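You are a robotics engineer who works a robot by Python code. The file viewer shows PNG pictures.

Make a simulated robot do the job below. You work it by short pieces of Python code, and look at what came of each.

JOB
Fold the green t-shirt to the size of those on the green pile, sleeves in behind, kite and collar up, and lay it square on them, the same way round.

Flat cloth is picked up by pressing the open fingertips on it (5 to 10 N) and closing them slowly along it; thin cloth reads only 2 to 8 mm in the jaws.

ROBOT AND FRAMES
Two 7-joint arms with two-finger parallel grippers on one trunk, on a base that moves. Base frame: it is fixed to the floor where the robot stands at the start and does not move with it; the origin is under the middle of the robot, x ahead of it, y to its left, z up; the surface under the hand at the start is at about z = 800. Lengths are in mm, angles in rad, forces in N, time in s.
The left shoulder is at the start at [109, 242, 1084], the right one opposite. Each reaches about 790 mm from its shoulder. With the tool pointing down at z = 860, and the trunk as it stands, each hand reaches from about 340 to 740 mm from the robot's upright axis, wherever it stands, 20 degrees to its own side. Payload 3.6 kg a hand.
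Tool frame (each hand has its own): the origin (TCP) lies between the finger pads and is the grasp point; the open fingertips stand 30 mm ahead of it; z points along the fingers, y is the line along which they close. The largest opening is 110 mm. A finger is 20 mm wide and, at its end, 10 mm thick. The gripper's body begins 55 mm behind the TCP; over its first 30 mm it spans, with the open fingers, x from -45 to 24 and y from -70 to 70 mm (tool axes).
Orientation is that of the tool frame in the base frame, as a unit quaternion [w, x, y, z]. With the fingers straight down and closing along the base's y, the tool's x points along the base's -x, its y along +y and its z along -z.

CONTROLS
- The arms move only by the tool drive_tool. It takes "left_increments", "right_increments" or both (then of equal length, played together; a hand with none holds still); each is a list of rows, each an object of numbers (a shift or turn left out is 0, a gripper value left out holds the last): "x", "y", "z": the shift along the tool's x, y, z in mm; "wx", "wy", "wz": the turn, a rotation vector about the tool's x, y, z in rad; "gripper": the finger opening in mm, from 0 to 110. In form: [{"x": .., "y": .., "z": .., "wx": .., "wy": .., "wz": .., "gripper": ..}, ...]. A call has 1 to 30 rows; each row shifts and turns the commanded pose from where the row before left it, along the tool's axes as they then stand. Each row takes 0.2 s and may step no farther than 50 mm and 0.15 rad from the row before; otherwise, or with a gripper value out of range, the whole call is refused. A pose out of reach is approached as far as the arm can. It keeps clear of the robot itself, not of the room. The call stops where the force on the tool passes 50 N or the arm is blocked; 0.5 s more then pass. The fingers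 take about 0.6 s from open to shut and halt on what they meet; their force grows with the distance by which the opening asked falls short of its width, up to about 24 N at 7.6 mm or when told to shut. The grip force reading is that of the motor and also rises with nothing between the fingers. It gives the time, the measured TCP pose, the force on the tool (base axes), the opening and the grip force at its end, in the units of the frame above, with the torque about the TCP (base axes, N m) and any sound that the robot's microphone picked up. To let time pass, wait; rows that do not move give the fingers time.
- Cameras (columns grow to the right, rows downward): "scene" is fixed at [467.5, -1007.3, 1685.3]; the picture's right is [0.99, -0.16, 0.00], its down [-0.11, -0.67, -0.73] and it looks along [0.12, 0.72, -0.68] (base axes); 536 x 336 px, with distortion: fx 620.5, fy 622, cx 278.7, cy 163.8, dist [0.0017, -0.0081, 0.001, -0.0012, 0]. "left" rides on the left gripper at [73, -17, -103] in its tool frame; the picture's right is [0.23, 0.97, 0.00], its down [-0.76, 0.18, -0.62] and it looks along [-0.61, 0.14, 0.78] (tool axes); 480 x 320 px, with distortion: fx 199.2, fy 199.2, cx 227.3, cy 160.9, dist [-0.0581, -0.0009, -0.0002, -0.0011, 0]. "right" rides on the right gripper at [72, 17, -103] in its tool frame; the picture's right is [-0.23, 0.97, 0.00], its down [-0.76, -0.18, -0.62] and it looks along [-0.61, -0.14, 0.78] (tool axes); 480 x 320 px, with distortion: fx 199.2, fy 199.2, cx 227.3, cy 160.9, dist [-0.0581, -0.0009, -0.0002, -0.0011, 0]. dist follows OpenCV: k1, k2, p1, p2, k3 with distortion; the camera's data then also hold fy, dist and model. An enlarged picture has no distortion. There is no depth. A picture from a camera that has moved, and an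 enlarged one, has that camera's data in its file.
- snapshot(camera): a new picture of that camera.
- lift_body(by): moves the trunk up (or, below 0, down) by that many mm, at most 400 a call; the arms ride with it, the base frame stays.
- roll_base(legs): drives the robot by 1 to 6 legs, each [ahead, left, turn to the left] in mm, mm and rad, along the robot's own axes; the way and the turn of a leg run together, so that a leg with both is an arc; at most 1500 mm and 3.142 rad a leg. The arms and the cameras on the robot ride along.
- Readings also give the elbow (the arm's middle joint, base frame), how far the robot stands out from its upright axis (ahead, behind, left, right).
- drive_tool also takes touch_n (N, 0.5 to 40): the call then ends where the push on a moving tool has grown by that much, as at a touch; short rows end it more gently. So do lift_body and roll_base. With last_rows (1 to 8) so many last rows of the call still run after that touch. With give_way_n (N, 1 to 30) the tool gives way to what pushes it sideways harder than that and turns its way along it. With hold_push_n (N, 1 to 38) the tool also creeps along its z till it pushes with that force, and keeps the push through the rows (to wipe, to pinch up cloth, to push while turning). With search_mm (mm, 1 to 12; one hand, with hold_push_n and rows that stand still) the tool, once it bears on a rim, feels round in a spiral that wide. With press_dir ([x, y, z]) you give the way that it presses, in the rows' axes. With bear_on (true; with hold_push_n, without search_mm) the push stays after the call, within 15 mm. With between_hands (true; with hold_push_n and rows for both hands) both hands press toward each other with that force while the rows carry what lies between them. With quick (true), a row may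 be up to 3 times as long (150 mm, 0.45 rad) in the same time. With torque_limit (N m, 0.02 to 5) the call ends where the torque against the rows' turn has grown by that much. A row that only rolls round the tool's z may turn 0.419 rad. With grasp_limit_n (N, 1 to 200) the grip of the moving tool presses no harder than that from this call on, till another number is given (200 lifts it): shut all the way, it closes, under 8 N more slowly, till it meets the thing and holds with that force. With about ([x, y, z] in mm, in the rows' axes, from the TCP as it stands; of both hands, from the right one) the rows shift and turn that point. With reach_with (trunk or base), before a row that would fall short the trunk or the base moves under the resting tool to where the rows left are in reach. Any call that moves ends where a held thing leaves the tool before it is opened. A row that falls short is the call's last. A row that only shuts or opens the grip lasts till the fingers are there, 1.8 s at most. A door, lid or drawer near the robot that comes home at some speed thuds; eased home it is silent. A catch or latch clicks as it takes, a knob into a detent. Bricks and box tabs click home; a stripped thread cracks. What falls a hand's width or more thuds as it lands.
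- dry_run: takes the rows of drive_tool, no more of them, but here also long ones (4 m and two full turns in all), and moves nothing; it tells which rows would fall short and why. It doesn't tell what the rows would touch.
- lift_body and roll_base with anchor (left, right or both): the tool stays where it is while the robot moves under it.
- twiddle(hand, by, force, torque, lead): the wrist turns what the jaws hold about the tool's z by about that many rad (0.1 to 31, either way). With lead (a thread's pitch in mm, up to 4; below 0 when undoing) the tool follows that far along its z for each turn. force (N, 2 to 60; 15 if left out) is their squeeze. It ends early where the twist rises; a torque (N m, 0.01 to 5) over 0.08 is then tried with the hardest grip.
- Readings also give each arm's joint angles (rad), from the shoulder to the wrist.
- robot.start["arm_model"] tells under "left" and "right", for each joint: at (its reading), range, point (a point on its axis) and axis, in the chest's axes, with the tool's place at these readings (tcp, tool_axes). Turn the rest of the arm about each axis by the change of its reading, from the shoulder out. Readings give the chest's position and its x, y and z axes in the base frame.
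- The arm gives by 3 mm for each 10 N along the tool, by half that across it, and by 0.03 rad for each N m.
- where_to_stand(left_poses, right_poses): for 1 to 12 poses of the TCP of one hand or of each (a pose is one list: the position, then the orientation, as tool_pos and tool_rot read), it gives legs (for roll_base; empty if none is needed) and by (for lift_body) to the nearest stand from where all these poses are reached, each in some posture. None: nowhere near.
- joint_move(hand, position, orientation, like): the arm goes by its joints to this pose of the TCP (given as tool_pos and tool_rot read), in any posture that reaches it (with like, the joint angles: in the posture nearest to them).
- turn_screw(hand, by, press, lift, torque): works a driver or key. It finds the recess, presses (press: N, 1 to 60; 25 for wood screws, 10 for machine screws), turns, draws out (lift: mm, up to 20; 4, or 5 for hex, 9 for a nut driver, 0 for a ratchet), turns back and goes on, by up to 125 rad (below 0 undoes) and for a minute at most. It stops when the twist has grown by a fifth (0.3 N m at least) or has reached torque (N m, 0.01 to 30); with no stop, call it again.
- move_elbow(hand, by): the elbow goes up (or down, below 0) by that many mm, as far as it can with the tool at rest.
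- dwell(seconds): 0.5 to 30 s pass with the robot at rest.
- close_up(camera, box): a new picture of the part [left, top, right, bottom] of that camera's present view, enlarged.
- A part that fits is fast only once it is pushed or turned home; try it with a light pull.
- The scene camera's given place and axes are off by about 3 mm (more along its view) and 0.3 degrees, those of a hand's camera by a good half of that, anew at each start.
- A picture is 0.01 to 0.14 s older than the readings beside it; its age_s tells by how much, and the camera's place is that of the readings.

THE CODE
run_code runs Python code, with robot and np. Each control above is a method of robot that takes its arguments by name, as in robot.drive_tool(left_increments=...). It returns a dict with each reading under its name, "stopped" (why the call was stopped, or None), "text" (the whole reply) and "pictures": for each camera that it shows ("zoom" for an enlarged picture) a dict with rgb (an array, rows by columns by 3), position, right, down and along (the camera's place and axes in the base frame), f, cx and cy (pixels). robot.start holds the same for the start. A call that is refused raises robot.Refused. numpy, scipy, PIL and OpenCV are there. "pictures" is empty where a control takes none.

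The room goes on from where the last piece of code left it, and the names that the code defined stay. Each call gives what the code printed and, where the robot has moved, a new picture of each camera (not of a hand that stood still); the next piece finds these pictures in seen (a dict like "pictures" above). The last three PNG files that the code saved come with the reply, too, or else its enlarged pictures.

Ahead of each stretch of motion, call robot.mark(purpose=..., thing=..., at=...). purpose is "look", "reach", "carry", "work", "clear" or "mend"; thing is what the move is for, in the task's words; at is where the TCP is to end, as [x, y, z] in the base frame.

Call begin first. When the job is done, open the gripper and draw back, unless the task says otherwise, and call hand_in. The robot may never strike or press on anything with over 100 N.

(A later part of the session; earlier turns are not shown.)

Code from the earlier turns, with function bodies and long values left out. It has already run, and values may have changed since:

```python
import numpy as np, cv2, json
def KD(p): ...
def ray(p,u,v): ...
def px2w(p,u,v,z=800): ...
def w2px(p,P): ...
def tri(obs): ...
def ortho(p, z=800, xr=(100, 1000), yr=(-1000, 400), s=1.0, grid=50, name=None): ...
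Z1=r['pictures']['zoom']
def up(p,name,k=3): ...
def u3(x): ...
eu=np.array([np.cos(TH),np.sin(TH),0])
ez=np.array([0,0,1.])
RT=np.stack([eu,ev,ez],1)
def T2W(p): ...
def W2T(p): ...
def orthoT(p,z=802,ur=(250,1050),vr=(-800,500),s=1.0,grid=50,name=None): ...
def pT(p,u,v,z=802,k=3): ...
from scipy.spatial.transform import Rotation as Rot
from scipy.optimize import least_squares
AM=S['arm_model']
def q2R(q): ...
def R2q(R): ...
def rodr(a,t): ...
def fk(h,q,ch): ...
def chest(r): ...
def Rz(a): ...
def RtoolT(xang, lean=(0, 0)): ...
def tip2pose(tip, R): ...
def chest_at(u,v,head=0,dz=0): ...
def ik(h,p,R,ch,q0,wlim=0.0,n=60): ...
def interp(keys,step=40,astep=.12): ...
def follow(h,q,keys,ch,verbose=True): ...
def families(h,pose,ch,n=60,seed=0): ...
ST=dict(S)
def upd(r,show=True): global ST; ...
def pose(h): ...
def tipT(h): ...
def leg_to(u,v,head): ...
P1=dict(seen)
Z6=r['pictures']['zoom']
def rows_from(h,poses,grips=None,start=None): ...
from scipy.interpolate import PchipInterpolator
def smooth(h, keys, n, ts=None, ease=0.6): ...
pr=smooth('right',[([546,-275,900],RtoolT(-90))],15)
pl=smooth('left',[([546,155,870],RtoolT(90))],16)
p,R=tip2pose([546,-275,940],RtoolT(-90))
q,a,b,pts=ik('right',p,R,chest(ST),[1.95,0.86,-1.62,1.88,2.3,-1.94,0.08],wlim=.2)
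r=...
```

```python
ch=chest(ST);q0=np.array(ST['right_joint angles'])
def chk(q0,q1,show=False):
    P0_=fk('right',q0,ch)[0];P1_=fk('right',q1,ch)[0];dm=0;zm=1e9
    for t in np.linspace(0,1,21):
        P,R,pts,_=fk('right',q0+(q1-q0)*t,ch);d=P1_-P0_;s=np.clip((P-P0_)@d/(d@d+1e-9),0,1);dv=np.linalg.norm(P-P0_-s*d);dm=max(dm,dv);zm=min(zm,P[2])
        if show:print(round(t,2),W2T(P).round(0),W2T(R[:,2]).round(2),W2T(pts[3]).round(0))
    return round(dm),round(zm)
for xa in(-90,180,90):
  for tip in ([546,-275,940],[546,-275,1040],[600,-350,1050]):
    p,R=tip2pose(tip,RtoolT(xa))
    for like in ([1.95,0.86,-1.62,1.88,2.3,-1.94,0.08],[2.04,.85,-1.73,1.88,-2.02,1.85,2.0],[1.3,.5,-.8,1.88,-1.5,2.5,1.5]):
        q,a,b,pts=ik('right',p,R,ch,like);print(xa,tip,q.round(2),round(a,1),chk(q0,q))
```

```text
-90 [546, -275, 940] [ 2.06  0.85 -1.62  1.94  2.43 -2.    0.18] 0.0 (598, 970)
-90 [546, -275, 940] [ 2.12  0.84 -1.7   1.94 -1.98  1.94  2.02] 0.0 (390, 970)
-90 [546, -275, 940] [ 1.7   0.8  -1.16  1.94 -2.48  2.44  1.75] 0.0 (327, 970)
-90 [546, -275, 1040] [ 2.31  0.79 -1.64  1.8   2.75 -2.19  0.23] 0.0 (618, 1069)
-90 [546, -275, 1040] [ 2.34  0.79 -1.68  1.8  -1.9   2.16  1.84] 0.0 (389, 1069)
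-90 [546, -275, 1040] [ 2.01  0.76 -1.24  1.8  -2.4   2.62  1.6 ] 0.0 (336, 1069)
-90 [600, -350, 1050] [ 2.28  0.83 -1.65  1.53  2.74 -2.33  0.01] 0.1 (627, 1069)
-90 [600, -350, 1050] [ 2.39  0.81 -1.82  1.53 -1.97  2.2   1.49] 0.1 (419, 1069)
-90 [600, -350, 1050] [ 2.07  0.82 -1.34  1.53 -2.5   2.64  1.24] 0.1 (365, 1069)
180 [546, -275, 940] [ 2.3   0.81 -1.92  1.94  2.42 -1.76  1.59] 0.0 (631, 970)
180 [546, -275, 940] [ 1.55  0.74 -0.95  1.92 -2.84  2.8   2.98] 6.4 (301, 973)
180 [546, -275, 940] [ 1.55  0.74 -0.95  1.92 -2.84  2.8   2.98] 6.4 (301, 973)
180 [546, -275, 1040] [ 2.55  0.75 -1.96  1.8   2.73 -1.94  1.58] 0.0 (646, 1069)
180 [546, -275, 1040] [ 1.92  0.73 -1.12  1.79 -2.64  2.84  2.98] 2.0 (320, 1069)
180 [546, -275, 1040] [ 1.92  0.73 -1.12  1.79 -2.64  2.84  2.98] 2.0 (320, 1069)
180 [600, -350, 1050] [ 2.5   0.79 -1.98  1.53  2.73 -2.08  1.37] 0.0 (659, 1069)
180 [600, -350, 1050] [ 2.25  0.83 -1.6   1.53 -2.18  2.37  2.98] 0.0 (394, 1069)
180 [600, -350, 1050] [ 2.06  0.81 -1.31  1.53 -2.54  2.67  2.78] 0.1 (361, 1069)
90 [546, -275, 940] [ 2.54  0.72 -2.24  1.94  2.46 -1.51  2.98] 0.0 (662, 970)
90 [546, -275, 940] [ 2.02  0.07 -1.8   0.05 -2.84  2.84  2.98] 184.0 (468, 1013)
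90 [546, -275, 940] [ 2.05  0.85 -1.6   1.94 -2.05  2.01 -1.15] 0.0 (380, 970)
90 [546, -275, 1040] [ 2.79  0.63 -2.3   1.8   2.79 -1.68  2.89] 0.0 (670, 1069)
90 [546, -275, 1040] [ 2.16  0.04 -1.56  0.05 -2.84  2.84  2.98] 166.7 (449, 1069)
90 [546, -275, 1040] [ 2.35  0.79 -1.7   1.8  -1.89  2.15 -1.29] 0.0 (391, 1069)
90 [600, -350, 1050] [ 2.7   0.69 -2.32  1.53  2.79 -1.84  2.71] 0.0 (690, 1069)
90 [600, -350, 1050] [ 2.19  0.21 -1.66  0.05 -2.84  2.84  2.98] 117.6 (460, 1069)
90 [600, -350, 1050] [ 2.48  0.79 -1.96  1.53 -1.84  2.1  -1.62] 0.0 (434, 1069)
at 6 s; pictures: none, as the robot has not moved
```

```python
from scipy.optimize import minimize
p,R=tip2pose([546,-275,940],RtoolT(-90))
qe,_,_,_=ik('right',p,R,ch,[1.95,0.86,-1.62,1.88,2.3,-1.94,0.08])
rng=np.array(AM['right']['range'])
def legstat(qa,qb):
    F=[fk('right',qa+(qb-qa)*t,ch) for t in np.linspace(0,1,9)];P=np.array([f[0] for f in F]);d=P[-1]-P[0]
    s=np.clip((P-P[0])@d/(d@d+1e-9),0,1);dv=np.linalg.norm(P-P[0]-s[:,None]*d,axis=1).max()
    return np.linalg.norm(np.diff(P,axis=0),axis=1).sum(),dv,P[:,2].min()-min(P[0,2],P[-1,2]),min(f[2][3][2] for f in F),P[:,2].min()
def cost(qm):
    c=0
    for qa,qb in((q0,qm),(qm,qe)):
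        L,dv,dz,ze,zm=legstat(qa,qb);c+=L+5*max(0,dv-150)+10*max(0,-dz-20)+10*max(0,900-ze)+10*max(0,960-zm)+30*np.linalg.norm(qb-qa)
    return c
best=[]
rs=np.random.RandomState(1)
for i in range(4):
    x0=(q0+qe)/2+np.array([-.6,0,0,0,0,0,0])+rs.randn(7)*.3*(i>0)
    o=minimize(cost,x0,method='SLSQP',bounds=[(a+.08,b-.08) for a,b in rng],options=dict(maxiter=60))
    best.append((o.fun,o.x));print(round(o.fun),o.x.round(2),np.round(legstat(q0,o.x)),np.round(legstat(o.x,qe)))
qm=min(best,key=lambda b:b[0])[1]
chk(q0,qm,True);print();chk(qm,qe,True)
```

```text
1800 [ 1.02  0.57 -0.79  1.29 -0.05  1.57  0.1 ] [ 705.  227.    0.  900. 1055.] [482. 152.  -3. 900. 967.]
1349 [ 0.79  1.6  -0.85  2.31 -0.02  2.63  0.28] [ 475.  150.    0.  990. 1069.] [ 588.  149.  -13. 1040.  957.]
1434 [ 1.09 -0.28 -0.59  1.11 -0.02  1.79  0.19] [ 562.  150.    0.  905. 1069.] [656. 150.   0. 905. 970.]
1362 [ 0.28  1.22 -0.46  2.02 -0.04  2.67  0.3 ] [ 383.  136.   -5.  900. 1064.] [626. 150. -20. 959. 950.]
0.0 [ 458. -464. 1069.] [-0.  0. -1.] [ 461. -203. 1134.]
0.05 [ 434. -495. 1076.] [-0.03 -0.07 -1.  ] [ 471. -232. 1120.]
0.1 [ 408. -520. 1085.] [-0.07 -0.15 -0.99] [ 477. -261. 1105.]
0.15 [ 381. -540. 1096.] [-0.13 -0.23 -0.96] [ 480. -291. 1089.]
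0.2 [ 355. -555. 1110.] [-0.21 -0.31 -0.93] [ 480. -320. 1073.]
0.25 [ 331. -564. 1126.] [-0.29 -0.38 -0.88] [ 476. -349. 1057.]
0.3 [ 310. -568. 1144.] [-0.38 -0.45 -0.81] [ 468. -377. 1042.]
0.35 [ 292. -567. 1163.] [-0.48 -0.5  -0.72] [ 457. -405. 1028.]
0.4 [ 279. -562. 1182.] [-0.57 -0.54 -0.62] [ 444. -431. 1016.]
0.45 [ 270. -553. 1199.] [-0.66 -0.57 -0.49] [ 427. -457. 1006.]
0.5 [ 266. -541. 1216.] [-0.74 -0.57 -0.36] [ 409. -481.  998.]
0.55 [ 266. -528. 1229.] [-0.8  -0.56 -0.21] [ 388. -503.  993.]
0.6 [ 271. -513. 1240.] [-0.84 -0.54 -0.05] [ 366. -524.  991.]
0.65 [ 279. -498. 1246.] [-0.86 -0.5   0.11] [ 343. -543.  991.]
0.7 [ 289. -483. 1249.] [-0.86 -0.44  0.27] [ 319. -560.  995.]
0.75 [ 301. -470. 1247.] [-0.82 -0.37  0.43] [ 295. -575. 1002.]
0.8 [ 313. -458. 1241.] [-0.77 -0.29  0.57] [ 272. -587. 1012.]
0.85 [ 326. -447. 1232.] [-0.69 -0.2   0.7 ] [ 248. -598. 1026.]
0.9 [ 337. -440. 1219.] [-0.58 -0.11  0.81] [ 227. -605. 1042.]
0.95 [ 346. -434. 1204.] [-0.46 -0.01  0.89] [ 206. -611. 1061.]
1.0 [ 353. -432. 1187.] [-0.32  0.08  0.94] [ 188. -613. 1083.]

0.0 [ 353. -432. 1187.] [-0.32  0.08  0.94] [ 188. -613. 1083.]
0.05 [ 362. -411. 1186.] [-0.31  0.17  0.94] [ 195. -612. 1074.]
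0.1 [ 379. -390. 1186.] [-0.26  0.27  0.93] [ 202. -611. 1065.]
0.15 [ 403. -368. 1185.] [-0.18  0.36  0.92] [ 211. -610. 1058.]
0.2 [ 431. -347. 1184.] [-0.08  0.44  0.89] [ 220. -608. 1052.]
0.25 [ 463. -327. 1181.] [0.04 0.51 0.86] [ 231. -605. 1047.]
0.3 [ 497. -308. 1174.] [0.17 0.58 0.8 ] [ 242. -602. 1043.]
0.35 [ 530. -289. 1163.] [0.3  0.63 0.71] [ 254. -599. 1040.]
0.4 [ 561. -272. 1147.] [0.42 0.68 0.6 ] [ 266. -595. 1040.]
0.45 [ 588. -255. 1128.] [0.51 0.72 0.46] [ 278. -590. 1040.]
0.5 [ 609. -240. 1105.] [0.58 0.76 0.3 ] [ 291. -585. 1042.]
0.55 [ 623. -226. 1080.] [0.61 0.78 0.12] [ 303. -580. 1046.]
0.6 [ 630. -214. 1054.] [ 0.61  0.79 -0.06] [ 316. -574. 1050.]
0.65 [ 630. -206. 1028.] [ 0.58  0.78 -0.25] [ 327. -568. 1057.]
0.7 [ 623. -201. 1004.] [ 0.51  0.74 -0.43] [ 339. -562. 1065.]
0.75 [ 612. -202.  984.] [ 0.43  0.68 -0.6 ] [ 349. -555. 1074.]
0.8 [ 598. -208.  969.] [ 0.33  0.59 -0.74] [ 359. -548. 1084.]
0.85 [ 582. -219.  959.] [ 0.22  0.47 -0.85] [ 368. -541. 1096.]
0.9 [ 567. -235.  956.] [ 0.13  0.33 -0.94] [ 376. -533. 1109.]
0.95 [ 554. -254.  960.] [ 0.05  0.17 -0.98] [ 383. -525. 1122.]
1.0 [ 546. -275.  970.] [ 0.  0. -1.] [ 388. -516. 1137.]
at 6 s; pictures: none, as the robot has not moved
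```

```python
def legstat(qa,qb):
    F=[fk('right',qa+(qb-qa)*t,ch) for t in np.linspace(0,1,9)];P=np.array([f[0] for f in F]);d=P[-1]-P[0]
    s=np.clip((P-P[0])@d/(d@d+1e-9),0,1);dv=np.linalg.norm(P-P[0]-s[:,None]*d,axis=1).max()
    Z=np.array([f[1][:,2] for f in F]);El=np.array([f[2][3] for f in F])
    ang=sum(np.linalg.norm(Rot.from_matrix(a[1].T@b[1]).as_rotvec()) for a,b in zip(F[:-1],F[1:]))
    return np.linalg.norm(np.diff(P,axis=0),axis=1).sum(),dv,P[:,2].min()-min(P[0,2],P[-1,2]),El[:,2].min(),P[:,2].min(),Z[:,2].max()*100,(P@eu).min(),(P@eu).max(),ang*100
def cost(qm):
    c=0
    for qa,qb in((q0,qm),(qm,qe)):
        L,dv,dz,ze,zm,zu,umin,umax,ang=legstat(qa,qb)
        c+=L+ang+5*max(0,dv-170)+10*max(0,-dz-30)+10*max(0,900-ze)+10*max(0,950-zm)+30*np.linalg.norm(qb-qa)+10*max(0,zu-45)+5*max(0,420-umin)+5*max(0,umax-850)
    return c
best=[]
for x0 in ([1.2,0.1,-0.4,1.0,1.2,0,0.3],[1.3,0.3,-0.8,1.3,0.5,0,0.3],[1.3,-0.1,0,0.9,2,0,-1],[1.5,.6,-1.2,1.5,0.1,1.0,0.3],[1.5,0,0.3,1.2,1.5,-.5,0]):
    o=minimize(cost,np.array(x0,float),method='SLSQP',bounds=[(a+.08,b-.08) for a,b in rng],options=dict(maxiter=60))
    best.append((o.fun,o.x));print(round(o.fun),o.x.round(2),np.round(legstat(q0,o.x)),np.round(legstat(o.x,qe)))
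qm=min(best,key=lambda b:b[0])[1]
chk(q0,qm,True);print();chk(qm,qe,True)
```

```text
2524 [ 1.07 -0.32 -0.85  1.17  0.98  1.8   0.67] [ 631.  170.    0.  900. 1059.   45.  458.  691.  280.] [671. 170.  -1. 900. 969.  76. 546. 705. 422.]
2526 [ 1.07 -0.32 -0.83  1.12  1.02  1.72  0.57] [ 645.  175.    0.  900. 1048.   45.  458.  707.  293.] [664. 170.  -0. 900. 970.  72. 546. 722. 412.]
2652 [ 1.09 -0.26 -0.79  0.98  1.36  1.2   0.61] [780. 224.   0. 900. 988.  41. 458. 783. 338.] [626. 166.   0. 900. 970.  50. 546. 788. 383.]
2716 [ 0.75  1.07 -0.8   1.54 -1.26  2.78 -1.47] [567. 172.   0. 931. 951.  45. 344. 458. 281.] [627. 202.   0. 945. 951.  48. 420. 723. 362.]
2528 [ 1.07 -0.32 -0.8   1.09  1.05  1.65  0.56] [ 658.  179.    0.  900. 1042.   45.  458.  719.  300.] [661. 170.   0. 900. 970.  70. 546. 733. 406.]
0.0 [ 458. -464. 1069.] [-0.  0. -1.] [ 461. -203. 1134.]
0.05 [ 465. -472. 1085.] [-0.02 -0.12 -0.99] [ 462. -203. 1123.]
0.1 [ 473. -478. 1102.] [-0.04 -0.24 -0.97] [ 463. -203. 1113.]
0.15 [ 483. -480. 1120.] [-0.05 -0.35 -0.93] [ 464. -202. 1102.]
0.2 [ 493. -479. 1137.] [-0.06 -0.46 -0.88] [ 464. -202. 1091.]
0.25 [ 505. -475. 1155.] [-0.07 -0.57 -0.82] [ 464. -201. 1080.]
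0.3 [ 519. -467. 1171.] [-0.07 -0.67 -0.74] [ 463. -200. 1068.]
0.35 [ 533. -455. 1185.] [-0.06 -0.75 -0.66] [ 462. -199. 1056.]
0.4 [ 549. -440. 1198.] [-0.04 -0.83 -0.56] [ 460. -198. 1045.]
0.45 [ 566. -421. 1208.] [-0.02 -0.89 -0.45] [ 458. -196. 1033.]
0.5 [ 583. -398. 1215.] [ 0.02 -0.94 -0.35] [ 455. -195. 1021.]
0.55 [ 601. -373. 1219.] [ 0.06 -0.97 -0.24] [ 452. -193. 1009.]
0.6 [ 618. -344. 1218.] [ 0.11 -0.99 -0.13] [ 448. -192.  996.]
0.65 [ 634. -314. 1214.] [ 0.17 -0.99 -0.02] [ 443. -190.  984.]
0.7 [ 650. -281. 1205.] [ 0.24 -0.97  0.08] [ 438. -189.  972.]
0.75 [ 664. -246. 1192.] [ 0.31 -0.93  0.17] [ 432. -188.  959.]
0.8 [ 675. -210. 1174.] [ 0.39 -0.89  0.26] [ 425. -186.  947.]
0.85 [ 684. -174. 1151.] [ 0.46 -0.82  0.33] [ 418. -185.  935.]
0.9 [ 690. -137. 1125.] [ 0.54 -0.75  0.38] [ 410. -184.  923.]
0.95 [ 693. -102. 1094.] [ 0.62 -0.66  0.42] [ 401. -183.  911.]
1.0 [ 691.  -67. 1059.] [ 0.69 -0.57  0.45] [ 392. -183.  900.]

0.0 [ 691.  -67. 1059.] [ 0.69 -0.57  0.45] [ 392. -183.  900.]
0.05 [ 700.  -53. 1095.] [ 0.7  -0.42  0.58] [ 405. -199.  907.]
0.1 [ 704.  -35. 1125.] [ 0.69 -0.26  0.68] [ 417. -216.  915.]
0.15 [ 705.  -15. 1148.] [ 0.67 -0.08  0.74] [ 428. -233.  924.]
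0.2 [ 702.    7. 1165.] [0.63 0.11 0.77] [ 438. -250.  935.]
0.25 [ 697.   28. 1173.] [0.58 0.29 0.76] [ 447. -268.  946.]
0.3 [ 689.   47. 1174.] [0.53 0.47 0.71] [ 454. -286.  959.]
0.35 [ 681.   62. 1167.] [0.47 0.63 0.62] [ 460. -303.  972.]
0.4 [ 671.   73. 1154.] [0.42 0.76 0.49] [ 464. -321.  986.]
0.45 [ 662.   77. 1136.] [0.36 0.87 0.34] [ 467. -339. 1000.]
0.5 [ 652.   73. 1113.] [0.32 0.93 0.17] [ 468. -357. 1015.]
0.55 [ 643.   63. 1088.] [ 0.27  0.96 -0.01] [ 467. -374. 1030.]
0.6 [ 633.   45. 1063.] [ 0.23  0.95 -0.19] [ 464. -392. 1044.]
0.65 [ 624.   19. 1038.] [ 0.19  0.91 -0.37] [ 460. -409. 1059.]
0.7 [ 614.  -13. 1016.] [ 0.16  0.83 -0.53] [ 454. -426. 1073.]
0.75 [604. -50. 997.] [ 0.13  0.73 -0.68] [ 447. -442. 1086.]
0.8 [594. -92. 982.] [ 0.1   0.6  -0.79] [ 438. -458. 1098.]
0.85 [ 582. -137.  972.] [ 0.07  0.46 -0.89] [ 427. -473. 1110.]
0.9 [ 570. -183.  967.] [ 0.04  0.3  -0.95] [ 415. -488. 1120.]
0.95 [ 558. -229.  966.] [ 0.02  0.15 -0.99] [ 402. -503. 1129.]
1.0 [ 546. -275.  970.] [ 0.  0. -1.] [ 388. -516. 1137.]
at 6 s; pictures: none, as the robot has not moved
```

```python
for mid,ln,xa in [([540,-380,960],(25,0),-135),([540,-380,960],(40,0),-135),([560,-400,950],(25,20),-135),([600,-380,950],(25,10),-135),([520,-400,980],(25,35),-150)]:
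    pr=smooth('right',[(mid,RtoolT(xa,ln)),([546,-275,870],RtoolT(-90))],22,ts=[.45,1],ease=.3)
    ext=interp([pr[-1],tip2pose([546,-275,800],RtoolT(-90)),tip2pose([690,-275,1000],RtoolT(-90)),tip2pose([500,-275,815],RtoolT(-90,(25,0)))],step=100,astep=.3)
    rows=rows_from('right',pr+ext)
    print(mid,ln,len(rows),max(np.linalg.norm([r['wx'],r['wy'],r['wz']]) for r in rows[:22]).round(3),robot.dry_run(right_increments=rows[:30])['text'])
```

```text
[540, -380, 960] (25, 0) 29 0.098 right hand would fall short: row 2, 3, 4, 5, 6, 7, 8, 9, 10, 11, 12, 13, 14, 15, 16, 17, 18, 19, 20, 21, 22, 23, 24, 25, 26, 27, 28, 29 (row 2: joint 2, 6 at its end (1 is at the shoulder); short by 7.0 mm and 0.052 rad; another posture of the arm reaches the last pose; with reach_with the robot looks for a place from which the rows are in reach)
[540, -380, 960] (40, 0) 29 0.121 right hand would fall short: row 2, 3, 4, 5, 6, 7, 8, 9, 10, 11, 12, 13, 14, 15, 16, 17, 18, 19, 20, 21, 22, 23, 24, 25, 26, 27, 28, 29 (row 2: joint 2, 6 at its end (1 is at the shoulder); short by 9.0 mm and 0.087 rad; another posture of the arm reaches the last pose; with reach_with the robot looks for a place from which the rows are in reach)
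[560, -400, 950] (25, 20) 29 0.108 right hand would fall short: row 6, 7, 8, 9, 10, 11, 12, 13, 14, 15, 16, 17, 18, 19, 20, 21, 22, 23, 24, 25, 26, 27, 28, 29 (row 6: joint 2, 6 at its end (1 is at the shoulder); short by 17.0 mm and 0.105 rad; another posture of the arm reaches the last pose; with reach_with the robot looks for a place from which the rows are in reach)
[600, -380, 950] (25, 10) 29 0.101 right hand would fall short: row 2, 3, 4, 5, 6, 7, 8, 9, 10, 11, 12, 13, 14, 15, 16, 17, 18, 19, 20, 21, 22, 23, 24, 25, 26, 27, 28, 29 (row 2: joint 2, 6 at its end (1 is at the shoulder); short by 5.0 mm and 0.017 rad; another posture of the arm reaches the last pose; with reach_with the robot looks for a place from which the rows are in reach)
[520, -400, 980] (25, 35) 29 0.126 right hand would fall short: row 19, 20, 21, 22, 23, 24, 25, 26, 27, 28, 29 (row 19: joint 2, 3 at its end (1 is at the shoulder); short by 4.0 mm and 0.017 rad; another posture of the arm reaches the last pose; with reach_with the robot looks for a place from which the rows are in reach)
at 6 s; pictures: scene
```

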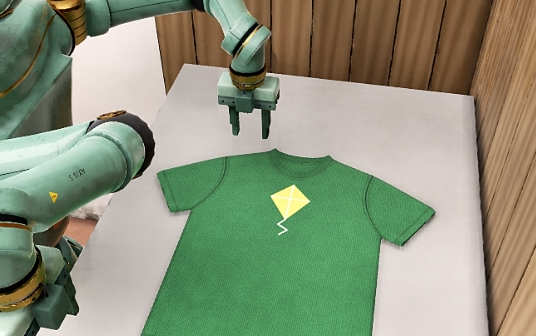

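```python
pe,Re=tip2pose([546,-275,870],RtoolT(-90))
def cost(qm):
    L,dv,dz,ze,zm,zu,umin,umax,ang=legstat(q0,qm)
    P,R,pts,_=fk('right',qm,ch);a2=np.linalg.norm(Rot.from_matrix(R.T@Re).as_rotvec())
    sh=pts[1];d=pts[5]-sh;d/=np.linalg.norm(d);e=pts[3]-sh;e-=d*(e@d);side=np.cross(d,ez);side/=np.linalg.norm(side);upv=np.cross(side,d)
    sw=np.degrees(np.arctan2(e@side,-e@upv))   # 0 = under, 90 = out to the right
    return L+np.linalg.norm(P-pe)+150*(ang/100+a2)+5*max(0,dv-165)+10*max(0,-dz-30)+10*max(0,900-ze)+10*max(0,930-zm)+5*max(0,400-umin)+10*max(0,50-sw)+20*np.linalg.norm(qm-q0)
best=[]
for x0 in ([1.2,0.5,-0.8,1.3,-2,2.6,1.3],[1.5,.6,-1.0,1.0,-2.4,2.6,1.2],[1.3,.6,-1,1.8,-1.5,2.5,0.5],[1.5,.6,-1.2,1.5,0.1,2.0,0.3]):
    o=minimize(cost,np.array(x0,float),method='SLSQP',bounds=[(a+.06,b-.06) for a,b in rng],options=dict(maxiter=80))
    best.append((o.fun,o.x));print(round(o.fun),o.x.round(2),np.round(legstat(q0,o.x)))
qm=min(best,key=lambda b:b[0])[1]
chk(q0,qm,True);print(W2T(fk('right',qm,ch)[1][:,0]))
```

```text
1219 [ 0.72  0.88 -0.21  2.18  2.27  2.8   1.  ] [458. 164.   0. 910. 930. -48. 458. 586. 233.]
1239 [ 0.79  0.78 -0.1   2.02  2.36  2.8   0.87] [428. 160.   0. 907. 930. -58. 458. 605. 214.]
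1164 [0.39 1.08 0.35 1.99 2.8  2.8  0.6 ] [376. 134.   0. 900. 930. -69. 458. 515. 221.]
1557 [ 1.05  0.46 -0.62  1.29  0.57  2.14  0.7 ] [ 406.  148.    0.  900. 1069.   79.  452.  640.  261.]
0.0 [ 458. -464. 1069.] [-0.  0. -1.] [ 461. -203. 1134.]
0.05 [ 468. -490. 1056.] [ 0.06 -0.04 -1.  ] [ 470. -225. 1112.]
0.1 [ 474. -516. 1045.] [ 0.11 -0.1  -0.99] [ 476. -247. 1089.]
0.15 [ 479. -543. 1036.] [ 0.16 -0.16 -0.97] [ 478. -270. 1066.]
0.2 [ 481. -568. 1031.] [ 0.2  -0.23 -0.95] [ 478. -292. 1043.]
0.25 [ 483. -593. 1028.] [ 0.24 -0.3  -0.92] [ 474. -315. 1019.]
0.3 [ 484. -615. 1027.] [ 0.27 -0.37 -0.89] [ 466. -337.  997.]
0.35 [ 484. -634. 1029.] [ 0.3  -0.43 -0.85] [ 456. -359.  976.]
0.4 [ 486. -651. 1032.] [ 0.33 -0.49 -0.81] [ 442. -381.  957.]
0.45 [ 488. -663. 1035.] [ 0.36 -0.53 -0.77] [ 427. -402.  940.]
0.5 [ 491. -672. 1038.] [ 0.39 -0.56 -0.74] [ 409. -423.  926.]
0.55 [ 496. -676. 1040.] [ 0.41 -0.57 -0.71] [ 389. -443.  915.]
0.6 [ 501. -677. 1040.] [ 0.44 -0.57 -0.69] [ 368. -463.  906.]
0.65 [ 506. -675. 1037.] [ 0.46 -0.56 -0.69] [ 346. -481.  901.]
0.7 [ 512. -669. 1030.] [ 0.47 -0.54 -0.7 ] [ 324. -499.  899.]
0.75 [ 515. -660. 1020.] [ 0.47 -0.51 -0.72] [ 302. -515.  900.]
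0.8 [ 517. -650. 1006.] [ 0.46 -0.47 -0.76] [ 281. -531.  904.]
0.85 [ 516. -638.  990.] [ 0.42 -0.42 -0.8 ] [ 261. -545.  912.]
0.9 [ 510. -625.  971.] [ 0.37 -0.37 -0.85] [ 243. -558.  922.]
0.95 [ 501. -611.  951.] [ 0.29 -0.32 -0.9 ] [ 226. -570.  935.]
1.0 [ 487. -597.  930.] [ 0.19 -0.27 -0.95] [ 212. -580.  950.]
[-0.21506958 -0.94998944  0.22621494]
at 6 s; pictures: none, as the robot has not moved
```

```python
def swivel(pts):
    sh=pts[1];d=pts[5]-sh;d/=np.linalg.norm(d);e=pts[3]-sh;e-=d*(e@d);side=np.cross(d,ez);side/=np.linalg.norm(side);upv=np.cross(side,d)
    return np.degrees(np.arctan2(e@side,-e@upv))
def cost(qm):
    L,dv,dz,ze,zm,zu,umin,umax,ang=legstat(q0,qm)
    P,R,pts,_=fk('right',qm,ch);a2=np.linalg.norm(Rot.from_matrix(R.T@Re).as_rotvec())
    return L+np.linalg.norm(P-pe)+100*(ang/100+a2)+8*max(0,dv-180)+10*max(0,-dz-30)+10*max(0,890-ze)+10*max(0,930-zm)+5*max(0,400-umin)+10*max(0,umax-880)+10*max(0,20-swivel(pts))+20*np.linalg.norm(qm-q0)+3*max(0,zu-50)
best=[];rs=np.random.RandomState(2)
b=[(a+.06,b-.06) for a,b in rng];b[5]=(-2.8,-0.4)
for i in range(8):
    x0=np.array([1.2,0.3,-0.6,1.1,1.6,-.6,0.])+rs.randn(7)*np.array([.3,.4,.5,.4,1.,.2,.8])*(i>0)
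    x0=np.clip(x0,[a for a,_ in b],[c for _,c in b])
    o=minimize(cost,x0,method='SLSQP',bounds=b,options=dict(maxiter=80))
    best.append((o.fun,o.x));print(round(o.fun),o.x.round(2),np.round(legstat(q0,o.x)))
qm=min(best,key=lambda b:b[0])[1]
chk(q0,qm,True);print(W2T(fk('right',qm,ch)[1][:,0]))
```

```text
1653 [ 0.77  0.66  0.37  0.86  2.8  -0.4   1.97] [578. 147.   0. 890. 934.  29. 458. 717. 278.]
1692 [ 0.96  0.65  0.19  0.92  2.8  -0.4   2.06] [ 611.  180.    0.  916. 1032.   43.  458.  762.  297.]
1976 [ 1.07 -0.34  0.94  1.51  2.8  -0.4   0.81] [ 370.   76.    0.  890. 1025.   50.  458.  708.  263.]
2957 [ 2.77 -0.2   0.76  0.19 -2.08 -0.78  2.83] [ 898.  193.    0. 1134. 1069.   97.  360.  600.  414.]
1631 [ 0.71  0.71  0.47  1.05  2.8  -0.4   1.95] [ 517.  114.    0.  890. 1016.   45.  457.  665.  287.]
1631 [ 0.71  0.71  0.47  1.05  2.8  -0.4   1.95] [ 517.  114.    0.  890. 1017.   45.  457.  665.  287.]
1631 [ 0.71  0.71  0.46  1.05  2.8  -0.4   1.95] [ 518.  115.    0.  890. 1016.   45.  457.  666.  287.]
1631 [ 0.7   0.72  0.48  1.05  2.8  -0.4   1.94] [ 514.  110.    0.  890. 1018.   45.  457.  661.  286.]
0.0 [ 458. -464. 1069.] [-0.  0. -1.] [ 461. -203. 1134.]
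0.05 [ 457. -495. 1063.] [-0.07 -0.1  -0.99] [ 468. -220. 1117.]
0.1 [ 457. -529. 1059.] [-0.13 -0.22 -0.97] [ 473. -236. 1099.]
0.15 [ 458. -564. 1057.] [-0.18 -0.34 -0.92] [ 477. -253. 1080.]
0.2 [ 462. -599. 1058.] [-0.22 -0.47 -0.86] [ 478. -270. 1062.]
0.25 [ 468. -634. 1062.] [-0.24 -0.59 -0.77] [ 478. -287. 1043.]
0.3 [ 477. -666. 1069.] [-0.24 -0.71 -0.66] [ 475. -304. 1025.]
0.35 [ 489. -697. 1076.] [-0.23 -0.81 -0.55] [ 470. -320. 1007.]
0.4 [ 505. -723. 1084.] [-0.18 -0.89 -0.42] [ 464. -337.  989.]
0.45 [ 524. -746. 1092.] [-0.12 -0.95 -0.29] [ 455. -354.  973.]
0.5 [ 544. -764. 1098.] [-0.04 -0.99 -0.16] [ 445. -370.  957.]
0.55 [ 566. -778. 1102.] [ 0.05 -1.   -0.04] [ 433. -386.  943.]
0.6 [ 588. -787. 1103.] [ 0.16 -0.99  0.07] [ 420. -402.  930.]
0.65 [ 609. -793. 1100.] [ 0.27 -0.95  0.16] [ 406. -418.  919.]
0.7 [ 629. -795. 1094.] [ 0.37 -0.9   0.24] [ 391. -433.  909.]
0.75 [ 645. -794. 1085.] [ 0.48 -0.82  0.3 ] [ 375. -448.  901.]
0.8 [ 657. -791. 1073.] [ 0.57 -0.74  0.35] [ 358. -463.  895.]
0.85 [ 664. -787. 1059.] [ 0.65 -0.65  0.39] [ 341. -476.  891.]
0.9 [ 667. -783. 1045.] [ 0.72 -0.56  0.41] [ 324. -490.  889.]
0.95 [ 665. -779. 1030.] [ 0.77 -0.46  0.43] [ 306. -503.  889.]
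1.0 [ 658. -776. 1016.] [ 0.81 -0.37  0.45] [ 290. -515.  891.]
[-0.57117944 -0.64523511  0.50736188]
at 6 s; pictures: none, as the robot has not moved
```

```python
p,R=tip2pose([546,-275,900],RtoolT(-90))
QE=[ik('right',p,R,ch,l)[0] for l in ([1.95,0.86,-1.62,1.88,2.3,-1.94,0.08],[1.5,0.8,-1.1,1.95,2.4,-2.3,0.4])]
print([q.round(2) for q in QE])
best=[]
for qe in QE:
  def cost(qm):
    c=0
    for qa,qb in((q0,qm),(qm,qe)):
        L,dv,dz,ze,zm,zu,umin,umax,ang=legstat(qa,qb)
        c+=L+ang+8*max(0,dv-165)+10*max(0,-dz-25)+10*max(0,900-ze)+10*max(0,928-zm)+20*np.linalg.norm(qb-qa)+3*max(0,zu-50)+5*max(0,400-umin)+5*max(0,umax-850)
    return c
  for x0 in ([0.7,0.72,0.48,1.05,2.75,-0.4,1.9],[0.7,0.72,0.48,1.3,2.75,0.6,0.9],[0.8,0.5,0.3,1.5,2.7,1.2,0.5]):
    o=minimize(cost,np.array(x0,float),method='SLSQP',bounds=[(a+.08,b-.08) for a,b in rng],options=dict(maxiter=80))
    best.append((o.fun,o.x,qe));print(round(o.fun),o.x.round(2),np.round(legstat(q0,o.x)),np.round(legstat(o.x,qe)))
_,qm,qe=min(best,key=lambda b:b[0])
chk(q0,qm,True);print();chk(qm,qe,True)
orthoT(P1['right'],vr=(-1500,0),name='o1.png')
```

```text
[array([ 1.97,  0.86, -1.63,  1.97,  2.3 , -1.92,  0.15]), array([ 1.58,  0.81, -1.14,  1.97,  2.4 , -2.37,  0.43])]
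2162 [ 0.36  1.1   0.81  0.9   2.58 -1.43 -0.21] [ 610.  107.   -2.  900. 1042.   51.  408.  547.  470.] [658. 135.   0. 961. 930.  11. 520. 660. 251.]
2146 [ 0.4   1.07  0.69  0.88  2.78 -1.21  0.01] [ 568.   85.   -5.  900. 1045.   49.  428.  564.  427.] [691. 149.   0. 954. 930.  31. 537. 673. 291.]
2129 [ 0.33  1.13  0.59  0.98  2.78 -1.39  0.01] [ 657.  158.    0.  900. 1033.   54.  414.  591.  463.] [571. 105.   0. 962. 930.  10. 546. 650. 256.]
2075 [ 0.58  0.91  0.7   1.04  2.64 -1.53  0.22] [ 654.  165.    0.  900. 1048.   64.  420.  604.  446.] [517. 101.   0. 923. 930.  29. 546. 638. 261.]
2157 [ 0.51  0.98  0.62  1.17  2.46 -0.48  0.41] [ 567.  139.  -23.  900. 1046.   54.  411.  580.  368.] [715. 160.   0. 935. 930.  44. 546. 681. 349.]
2063 [ 0.37  1.09  0.69  0.99  2.78 -1.28  0.19] [ 605.  117.  -25.  900. 1044.   57.  416.  568.  433.] [559.  89.   0. 950. 930.  28. 546. 630. 284.]
0.0 [ 458. -464. 1069.] [-0.  0. -1.] [ 461. -203. 1134.]
0.05 [ 447. -504. 1056.] [-0.13 -0.11 -0.99] [ 470. -225. 1111.]
0.1 [ 436. -547. 1047.] [-0.24 -0.23 -0.94] [ 476. -248. 1088.]
0.15 [ 427. -592. 1043.] [-0.34 -0.37 -0.86] [ 478. -271. 1064.]
0.2 [ 420. -637. 1045.] [-0.41 -0.51 -0.76] [ 477. -294. 1040.]
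0.25 [ 416. -681. 1052.] [-0.46 -0.64 -0.62] [ 473. -317. 1016.]
0.3 [ 417. -723. 1062.] [-0.46 -0.76 -0.46] [ 465. -340.  993.]
0.35 [ 424. -761. 1076.] [-0.43 -0.85 -0.29] [ 453. -362.  972.]
0.4 [ 435. -793. 1091.] [-0.36 -0.93 -0.11] [ 439. -384.  953.]
0.45 [ 450. -819. 1105.] [-0.26 -0.96  0.06] [ 422. -406.  936.]
0.5 [ 468. -839. 1117.] [-0.13 -0.97  0.21] [ 403. -427.  922.]
0.55 [ 489. -851. 1127.] [ 0.02 -0.94  0.35] [ 383. -448.  911.]
0.6 [ 510. -857. 1132.] [ 0.18 -0.87  0.45] [ 361. -468.  903.]
0.65 [ 529. -857. 1134.] [ 0.34 -0.78  0.52] [ 338. -486.  898.]
0.7 [ 546. -852. 1131.] [ 0.5  -0.66  0.56] [ 315. -504.  897.]
0.75 [ 559. -842. 1124.] [ 0.63 -0.53  0.57] [ 293. -521.  900.]
0.8 [ 566. -830. 1115.] [ 0.75 -0.37  0.55] [ 271. -536.  906.]
0.85 [ 569. -815. 1105.] [ 0.84 -0.22  0.5 ] [ 251. -551.  915.]
0.9 [ 566. -799. 1093.] [ 0.9  -0.06  0.44] [ 233. -564.  927.]
0.95 [ 558. -783. 1082.] [0.93 0.1  0.36] [ 217. -575.  941.]
1.0 [ 546. -767. 1072.] [0.93 0.25 0.28] [ 203. -585.  958.]

0.0 [ 546. -767. 1072.] [0.93 0.25 0.28] [ 203. -585.  958.]
0.05 [ 568. -728. 1065.] [0.9  0.36 0.23] [ 213. -583.  955.]
0.1 [ 587. -688. 1058.] [0.87 0.47 0.17] [ 224. -580.  953.]
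0.15 [ 603. -647. 1051.] [0.82 0.57 0.11] [ 235. -576.  951.]
0.2 [ 615. -607. 1044.] [0.75 0.66 0.04] [ 245. -573.  951.]
0.25 [ 623. -567. 1037.] [ 0.68  0.73 -0.03] [ 256. -570.  950.]
0.3 [ 628. -529. 1029.] [ 0.6  0.8 -0.1] [ 267. -566.  951.]
0.35 [ 630. -492. 1022.] [ 0.51  0.84 -0.18] [ 278. -562.  953.]
0.4 [ 630. -457. 1014.] [ 0.42  0.87 -0.26] [ 289. -559.  955.]
0.45 [ 626. -425. 1007.] [ 0.33  0.88 -0.35] [ 300. -555.  958.]
0.5 [ 621. -395.  998.] [ 0.24  0.87 -0.43] [ 311. -551.  962.]
0.55 [ 614. -369.  990.] [ 0.16  0.84 -0.52] [ 322. -547.  966.]
0.6 [ 606. -346.  982.] [ 0.09  0.79 -0.61] [ 332. -542.  972.]
0.65 [ 597. -326.  973.] [ 0.03  0.73 -0.69] [ 342. -538.  978.]
0.7 [ 588. -310.  965.] [-0.02  0.65 -0.76] [ 351. -534.  984.]
0.75 [ 580. -297.  957.] [-0.05  0.56 -0.83] [ 360. -530.  992.]
0.8 [ 571. -288.  950.] [-0.07  0.45 -0.89] [ 369. -526. 1000.]
0.85 [ 563. -281.  943.] [-0.07  0.34 -0.94] [ 376. -521. 1009.]
0.9 [ 557. -277.  938.] [-0.06  0.23 -0.97] [ 384. -517. 1018.]
0.95 [ 551. -275.  933.] [-0.04  0.11 -0.99] [ 391. -513. 1028.]
1.0 [ 546. -275.  930.] [ 0.  0. -1.] [ 397. -509. 1038.]
at 6 s; pictures: o1.png
```

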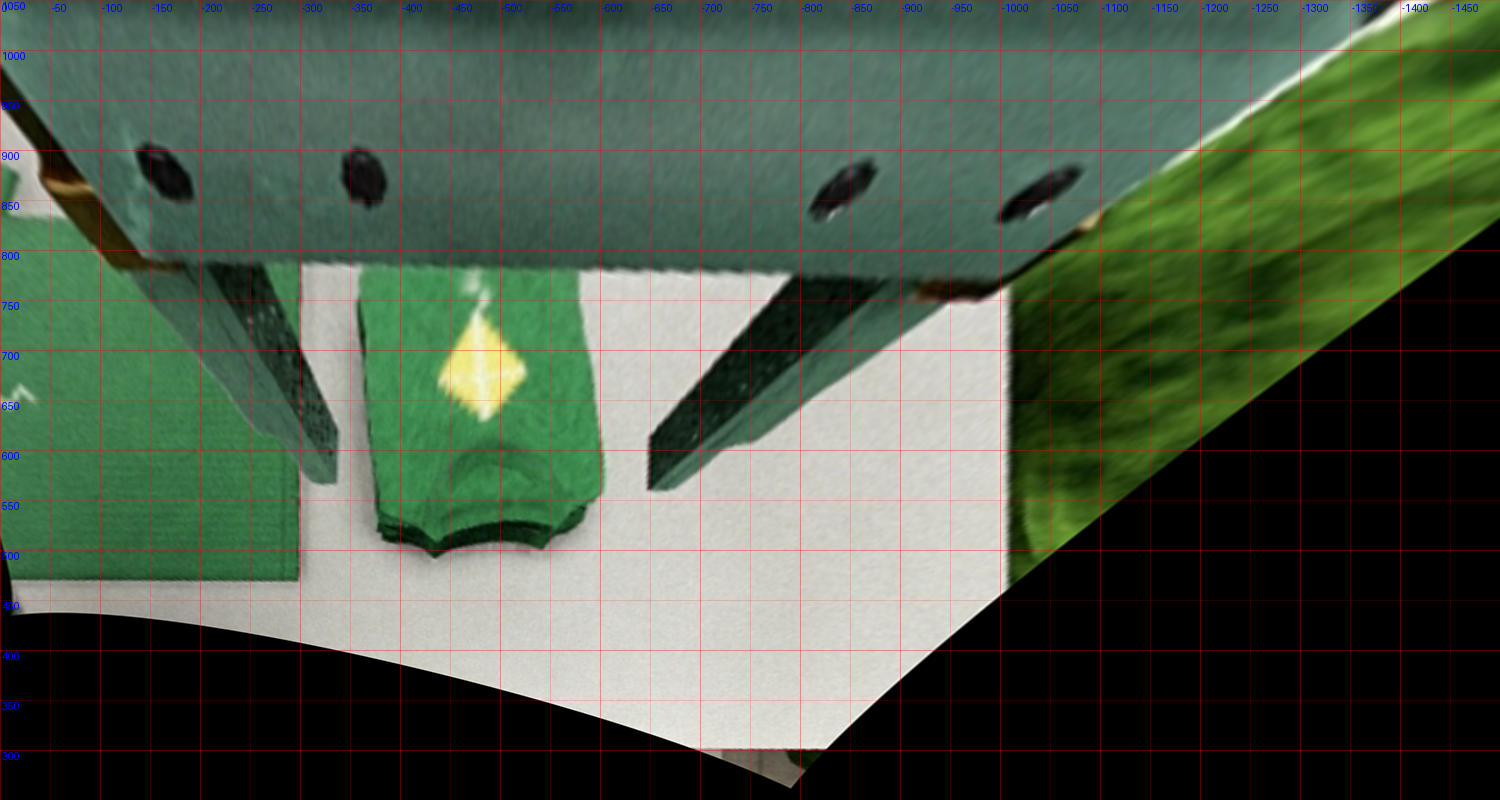

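```python
qe=QE[1]
def cost(qm):
    c=0
    for qa,qb in((q0,qm),(qm,qe)):
        L,dv,dz,ze,zm,zu,umin,umax,ang=legstat(qa,qb)
        c+=L+ang+8*max(0,dv-165)+10*max(0,-dz-25)+10*max(0,922-ze)+10*max(0,928-zm)+20*np.linalg.norm(qb-qa)+3*max(0,zu-55)+5*max(0,400-umin)+5*max(0,umax-850)
    return c
best=[]
for x0 in ([0.37,1.09,0.69,0.99,2.75,-1.28,0.19],[0.58,0.91,0.7,1.04,2.64,-1.53,0.22],[0.7,1.0,0.5,1.0,2.7,-0.8,0.5]):
    o=minimize(cost,np.array(x0,float),method='SLSQP',bounds=[(a+.1,b-.1) for a,b in rng],options=dict(maxiter=80))
    best.append((o.fun,o.x));print(round(o.fun),o.x.round(2),np.round(legstat(q0,o.x)),np.round(legstat(o.x,qe)))
qm=min(best,key=lambda b:b[0])[1]
a_,b_=legstat(q0,qm),legstat(qm,qe)
if max(a_[1],b_[1])<185 and min(a_[3],b_[3])>915:
    pm,Rm,_,_=fk('right',qm,ch);pe,Re,_,_=fk('right',qe,ch)
    robot.mark(purpose='reach',thing='green t-shirt, hem',at=pe.round().tolist())
    try:
        r=upd(robot.joint_move(hand='right',position=pm.tolist(),orientation=R2q(Rm),like=qm.tolist()))
        if r['stopped'] is None: r=upd(robot.joint_move(hand='right',position=pe.tolist(),orientation=R2q(Re),like=qe.tolist()))
        print(r['text'])
    except robot.Refused as e: print('refused',e)
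```

```text
2076 [ 0.65  1.02  0.53  0.89  2.76 -1.39  0.15] [ 645.  144.   -8.  922. 1061.   61.  432.  623.  434.] [547. 101.   0. 953. 930.  34. 546. 648. 275.]
2074 [ 0.53  1.12  0.56  0.85  2.76 -1.27  0.2 ] [ 608.  109.  -13.  922. 1056.   55.  427.  592.  427.] [590. 100.   0. 967. 930.  28. 546. 646. 291.]
2092 [ 0.67  0.99  0.47  1.    2.7  -0.83  0.45] [ 581.  133.   -9.  922. 1060.   56.  435.  623.  380.] [647. 141.   0. 947. 930.  46. 546. 681. 332.]
refused it found no way there; nothing moved
at 6 s; pictures: scene
```

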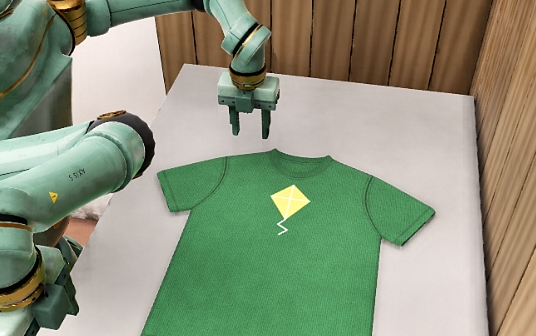

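```python
qm=best[2][1]
def jm(q):
    p_,R_,_,_=fk('right',q,chest(ST))
    try:
        r=upd(robot.joint_move(hand='right',position=p_.tolist(),orientation=R2q(R_),like=[float(x) for x in q]));return r
    except robot.Refused as e:
        print('refused',np.round(q,2),e);return None
for t in (1,.8,.6,.4):
    r=jm(q0+(qm-q0)*t)
    if r: print('ok',t,r['text']);break
```

```text
refused [ 0.67  0.99  0.47  1.    2.7  -0.83  0.45] it found no way there; nothing moved
refused [ 0.93  0.71  0.59  1.2   2.19 -0.14  0.44] it found no way there; nothing moved
refused [1.18 0.43 0.72 1.39 1.68 0.55 0.42] it found no way there; nothing moved
t 9.6 stopped None
  left tip [545.7 154.3 870.7] zdir [ 0. -0. -1.] xdir [-0.  1. -0.] F [-0.2  0.2  0.2] w 49.8 gf 0.1 q [ 1.66  0.86 -1.34  1.99  2.24 -2.12  0.28]
  right tip [ 449.2 -790.9 1116.2] zdir [-0.32 -0.92 -0.23] xdir [-0.38 -0.1   0.92] F [-0.4  0.2 -0.2] w 110.0 gf 0.2 q [ 2.08 -0.09  1.6   1.59  0.14  0.54  1.28]
ok 0.4 clock: 9.6
left_tool_pos: [564.9, -48.9, 900.7]
left_tool_rot: [0.002, 0.822, 0.569, 0.0]
left_wrist_force: [-0.1, 0.3, 0.2]
left_ft_torque: [-0.04, -0.01, 0.0]
left_grip_width: 49.8
left_grasp_force: 0.1
left_joint angles: [1.655, 0.859, -1.337, 1.991, 2.238, -2.115, 0.279]
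left_elbow: [509.9, 233.2, 1052.0]
right_tool_pos: [158.7, -876.3, 1123.1]
right_tool_rot: [-0.51, -0.209, 0.756, -0.352]
right_wrist_force: [-0.3, 0.3, -0.2]
right_ft_torque: [0.04, 0.1, -0.01]
right_grip_width: 110.0
right_grasp_force: 0.2
right_joint angles: [2.079, -0.089, 1.595, 1.588, 0.145, 0.536, 1.283]
right_elbow: [333.1, -451.1, 1162.2]
trunk travel left (down, up): [-202.0, 561.0]
robot x, y, heading: [32.6, -73.3, -0.37]
stands out: [540.0, 320.0, 530.0, 750.0]
chest position: [119.4, -108.2, 1088.0]
chest axes: [[0.9034, -0.3481, -0.2506], [0.3595, 0.9331, 0.0], [0.2338, -0.0901, 0.9681]]
at 10 s; pictures: scene, right
```

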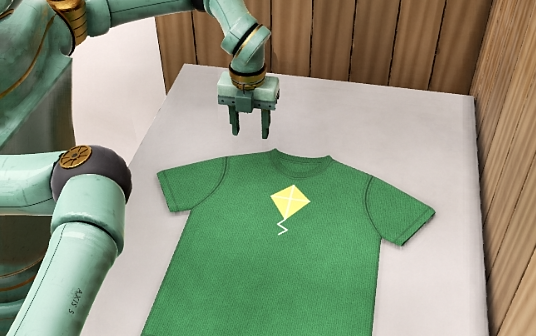

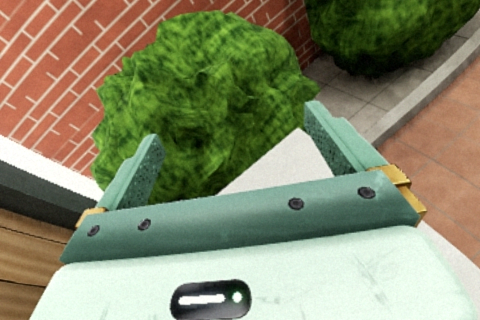

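```python
print(robot.start['text'])
import copy
AM['rightL']=copy.deepcopy(AM['right']);AM['rightL']['range'][4]=[0.145-0.0201,0.145+0.0201]
def ik6(p,R,ch,q0,h='right',j5=0.145):
    rg=np.array(AM[h]['range']);idx=[0,1,2,3,5,6]
    def f(x):
        q=np.insert(x,4,j5);P,Rr,_,_=fk(h,q,ch);return np.r_[(P-p)/300,Rot.from_matrix(Rr@R.T).as_rotvec()]
    x0=np.clip(np.array(q0,float)[idx],rg[idx,0]+1e-4,rg[idx,1]-1e-4)
    o=least_squares(f,x0,bounds=(rg[idx,0],rg[idx,1]),max_nfev=40)
    return np.insert(o.x,4,j5),np.linalg.norm(o.fun[:3])*300,np.linalg.norm(o.fun[3:])
STsave=dict(ST)
ST['right_tool_pos']=[264.6,-596.3,1068.4];ST['right_tool_rot']=[-0.002,0.188,0.982,0.0]
tests=[smooth('right',[([546,-275,900],RtoolT(-90))],15),
 smooth('right',[([520,-400,980],RtoolT(-150,(25,35))),([546,-275,870],RtoolT(-90))],22,ts=[.45,1],ease=.3),
 smooth('right',[([560,-400,950],RtoolT(-135,(25,20))),([546,-275,870],RtoolT(-90))],22,ts=[.45,1],ease=.3)]
ST=STsave
for T in tests:
    q=q0.copy();q7=q0.copy();print('---')
    for i,(p,R) in enumerate(T):
        q,a,b=ik6(p,R,ch,q);q7,a7,b7,_=ik('right',p,R,ch,q7)
        print(i+1,'locked',round(a),round(b,3),q.round(2),'| free',round(a7),round(b7,3))
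```

```text
clock: 0.0
left_tool_pos: [346.5, 14.8, 1060.5]
left_tool_rot: [-0.003, 0.0, 1.0, 0.003]
left_wrist_force: [0.0, 0.0, 0.0]
left_ft_torque: [0.0, 0.0, 0.0]
left_grip_width: 110.0
left_grasp_force: 0.0
left_joint angles: [2.494, 0.288, -1.63, 2.018, 2.751, -1.724, 2.19]
left_elbow: [351.1, 302.0, 1274.1]
right_tool_pos: [402.4, -403.7, 1068.1]
right_tool_rot: [-0.001, 0.004, 1.0, 0.0]
right_wrist_force: [0.0, 0.0, 0.0]
right_ft_torque: [0.0, 0.0, 0.0]
right_grip_width: 110.0
right_grasp_force: 0.1
right_joint angles: [1.944, -0.405, 1.103, 1.984, 0.145, 2.632, 0.382]
right_elbow: [402.1, -142.9, 1133.1]
trunk travel left (down, up): [-202.0, 561.0]
robot x, y, heading: [-0.2, -1.5, 0.004]
stands out: [480.0, 270.0, 360.0, 470.0]
chest position: [90.3, -0.2, 1088.8]
chest axes: [[0.9684, 0.0, -0.2494], [0.0, 1.0, 0.0001], [0.2494, -0.0001, 0.9684]]
---
1 locked 6 0.003 [ 1.92 -0.4   1.09  1.98  0.14  2.66  0.31] | free 4 0.002
2 locked 14 0.007 [ 1.88 -0.4   1.08  1.99  0.14  2.7   0.21] | free 13 0.006
3 locked 23 0.01 [ 1.84 -0.4   1.07  1.99  0.14  2.75  0.09] | free 25 0.012
4 locked 35 0.014 [ 1.8  -0.4   1.06  1.98  0.14  2.8  -0.04] | free 38 0.02
5 locked 47 0.017 [ 1.76 -0.4   1.05  1.97  0.14  2.85 -0.18] | free 52 0.03
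6 locked 61 0.034 [ 1.76 -0.4   1.08  1.93  0.14  2.86 -0.28] | free 67 0.041
7 locked 75 0.066 [ 1.77 -0.4   1.11  1.89  0.14  2.86 -0.38] | free 82 0.054
8 locked 88 0.104 [ 1.78 -0.4   1.15  1.84  0.14  2.86 -0.47] | free 96 0.066
9 locked 100 0.145 [ 1.79 -0.4   1.19  1.77  0.14  2.86 -0.55] | free 109 0.076
10 locked 110 0.19 [ 1.81 -0.4   1.24  1.68  0.14  2.86 -0.6 ] | free 121 0.079
11 locked 117 0.234 [ 1.83 -0.4   1.29  1.58  0.14  2.86 -0.62] | free 131 0.069
12 locked 122 0.276 [ 1.85 -0.4   1.34  1.47  0.14  2.86 -0.63] | free 138 0.027
13 locked 124 0.31 [ 1.87 -0.4   1.39  1.37  0.14  2.86 -0.61] | free 116 0.24
14 locked 125 0.336 [ 1.88 -0.4   1.42  1.27  0.14  2.86 -0.59] | free 110 0.249
15 locked 125 0.354 [ 1.89 -0.4   1.45  1.2   0.14  2.86 -0.57] | free 106 0.249
---
1 locked 0 0.0 [ 1.98 -0.39  1.15  2.01  0.14  2.69  0.3 ] | free 0 0.0
2 locked 0 0.0 [ 2.01 -0.37  1.2   2.03  0.14  2.75  0.2 ] | free 0 0.0
3 locked 0 0.0 [ 2.05 -0.36  1.26  2.06  0.14  2.81  0.1 ] | free 0 0.0
4 locked 1 0.002 [ 2.08 -0.34  1.33  2.08  0.14  2.86 -0.  ] | free 0 0.0
5 locked 8 0.021 [ 2.15 -0.32  1.42  2.09  0.14  2.86 -0.07] | free 0 0.0
6 locked 15 0.037 [ 2.2  -0.3   1.5   2.1   0.14  2.86 -0.15] | free 0 0.0
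7 locked 20 0.05 [ 2.24 -0.27  1.57  2.1   0.14  2.86 -0.23] | free 0 0.0
8 locked 25 0.062 [ 2.26 -0.25  1.63  2.09  0.14  2.86 -0.3 ] | free 0 0.0
9 locked 28 0.07 [ 2.27 -0.24  1.68  2.09  0.14  2.86 -0.37] | free 0 0.0
10 locked 31 0.078 [ 2.27 -0.25  1.71  2.08  0.14  2.86 -0.43] | free 0 0.0
11 locked 33 0.084 [ 2.25 -0.27  1.73  2.07  0.14  2.86 -0.49] | free 0 0.0
12 locked 36 0.092 [ 2.23 -0.3   1.73  2.06  0.14  2.86 -0.55] | free 0 0.0
13 locked 39 0.1 [ 2.2  -0.34  1.73  2.05  0.14  2.86 -0.6 ] | free 0 0.0
14 locked 42 0.108 [ 2.17 -0.39  1.71  2.04  0.14  2.86 -0.64] | free 0 0.0
15 locked 45 0.124 [ 2.13 -0.4   1.7   2.    0.14  2.86 -0.69] | free 0 0.0
16 locked 52 0.15 [ 2.09 -0.4   1.69  1.94  0.14  2.86 -0.74] | free 0 0.0
17 locked 62 0.183 [ 2.05 -0.4   1.66  1.86  0.14  2.86 -0.77] | free 0 0.0
18 locked 75 0.222 [ 2.01 -0.4   1.63  1.78  0.14  2.86 -0.79] | free 0 0.0
19 locked 90 0.263 [ 1.96 -0.4   1.59  1.68  0.14  2.86 -0.79] | free 12 0.024
20 locked 103 0.308 [ 1.92 -0.4   1.55  1.55  0.14  2.86 -0.76] | free 31 0.064
21 locked 115 0.354 [ 1.88 -0.4   1.5   1.4   0.14  2.86 -0.7 ] | free 51 0.105
22 locked 124 0.4 [ 1.84 -0.4   1.46  1.2   0.14  2.86 -0.57] | free 69 0.145
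---
1 locked 0 0.0 [ 1.91 -0.4   1.09  2.01  0.14  2.74  0.24] | free 1 0.0
2 locked 0 0.0 [ 1.89 -0.39  1.09  2.04  0.14  2.84  0.09] | free 4 0.002
3 locked 12 0.03 [ 1.92 -0.4   1.14  2.05  0.14  2.86 -0.  ] | free 6 0.005
4 locked 26 0.069 [ 1.98 -0.4   1.2   2.06  0.14  2.86 -0.09] | free 9 0.008
5 locked 40 0.103 [ 2.03 -0.4   1.26  2.07  0.14  2.86 -0.18] | free 11 0.011
6 locked 52 0.133 [ 2.07 -0.4   1.32  2.07  0.14  2.86 -0.27] | free 12 0.015
7 locked 62 0.159 [ 2.11 -0.4   1.38  2.07  0.14  2.86 -0.36] | free 14 0.018
8 locked 70 0.179 [ 2.13 -0.39  1.44  2.07  0.14  2.86 -0.45] | free 15 0.023
9 locked 76 0.193 [ 2.14 -0.39  1.48  2.06  0.14  2.86 -0.54] | free 18 0.028
10 locked 78 0.2 [ 2.14 -0.39  1.51  2.06  0.14  2.86 -0.62] | free 22 0.036
11 locked 79 0.204 [ 2.13 -0.4   1.53  2.06  0.14  2.86 -0.7 ] | free 27 0.046
12 locked 80 0.211 [ 2.12 -0.4   1.55  2.04  0.14  2.86 -0.77] | free 33 0.058
13 locked 81 0.219 [ 2.1  -0.4   1.56  2.02  0.14  2.86 -0.83] | free 41 0.072
14 locked 82 0.23 [ 2.08 -0.4   1.57  1.99  0.14  2.86 -0.87] | free 50 0.087
15 locked 84 0.245 [ 2.06 -0.4   1.57  1.94  0.14  2.86 -0.91] | free 61 0.103
16 locked 88 0.262 [ 2.03 -0.4   1.57  1.89  0.14  2.86 -0.93] | free 73 0.117
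17 locked 93 0.283 [ 2.   -0.4   1.56  1.83  0.14  2.86 -0.94] | free 86 0.125
18 locked 100 0.306 [ 1.96 -0.4   1.55  1.75  0.14  2.86 -0.92] | free 101 0.118
19 locked 107 0.331 [ 1.93 -0.4   1.52  1.65  0.14  2.86 -0.88] | free 91 0.211
20 locked 114 0.356 [ 1.9  -0.4   1.5   1.53  0.14  2.86 -0.81] | free 90 0.215
21 locked 120 0.38 [ 1.87 -0.4   1.48  1.38  0.14  2.86 -0.71] | free 90 0.217
22 locked 124 0.4 [ 1.84 -0.4   1.46  1.2   0.14  2.86 -0.57] | free 90 0.22
at 10 s; pictures: none, as the robot has not moved
```

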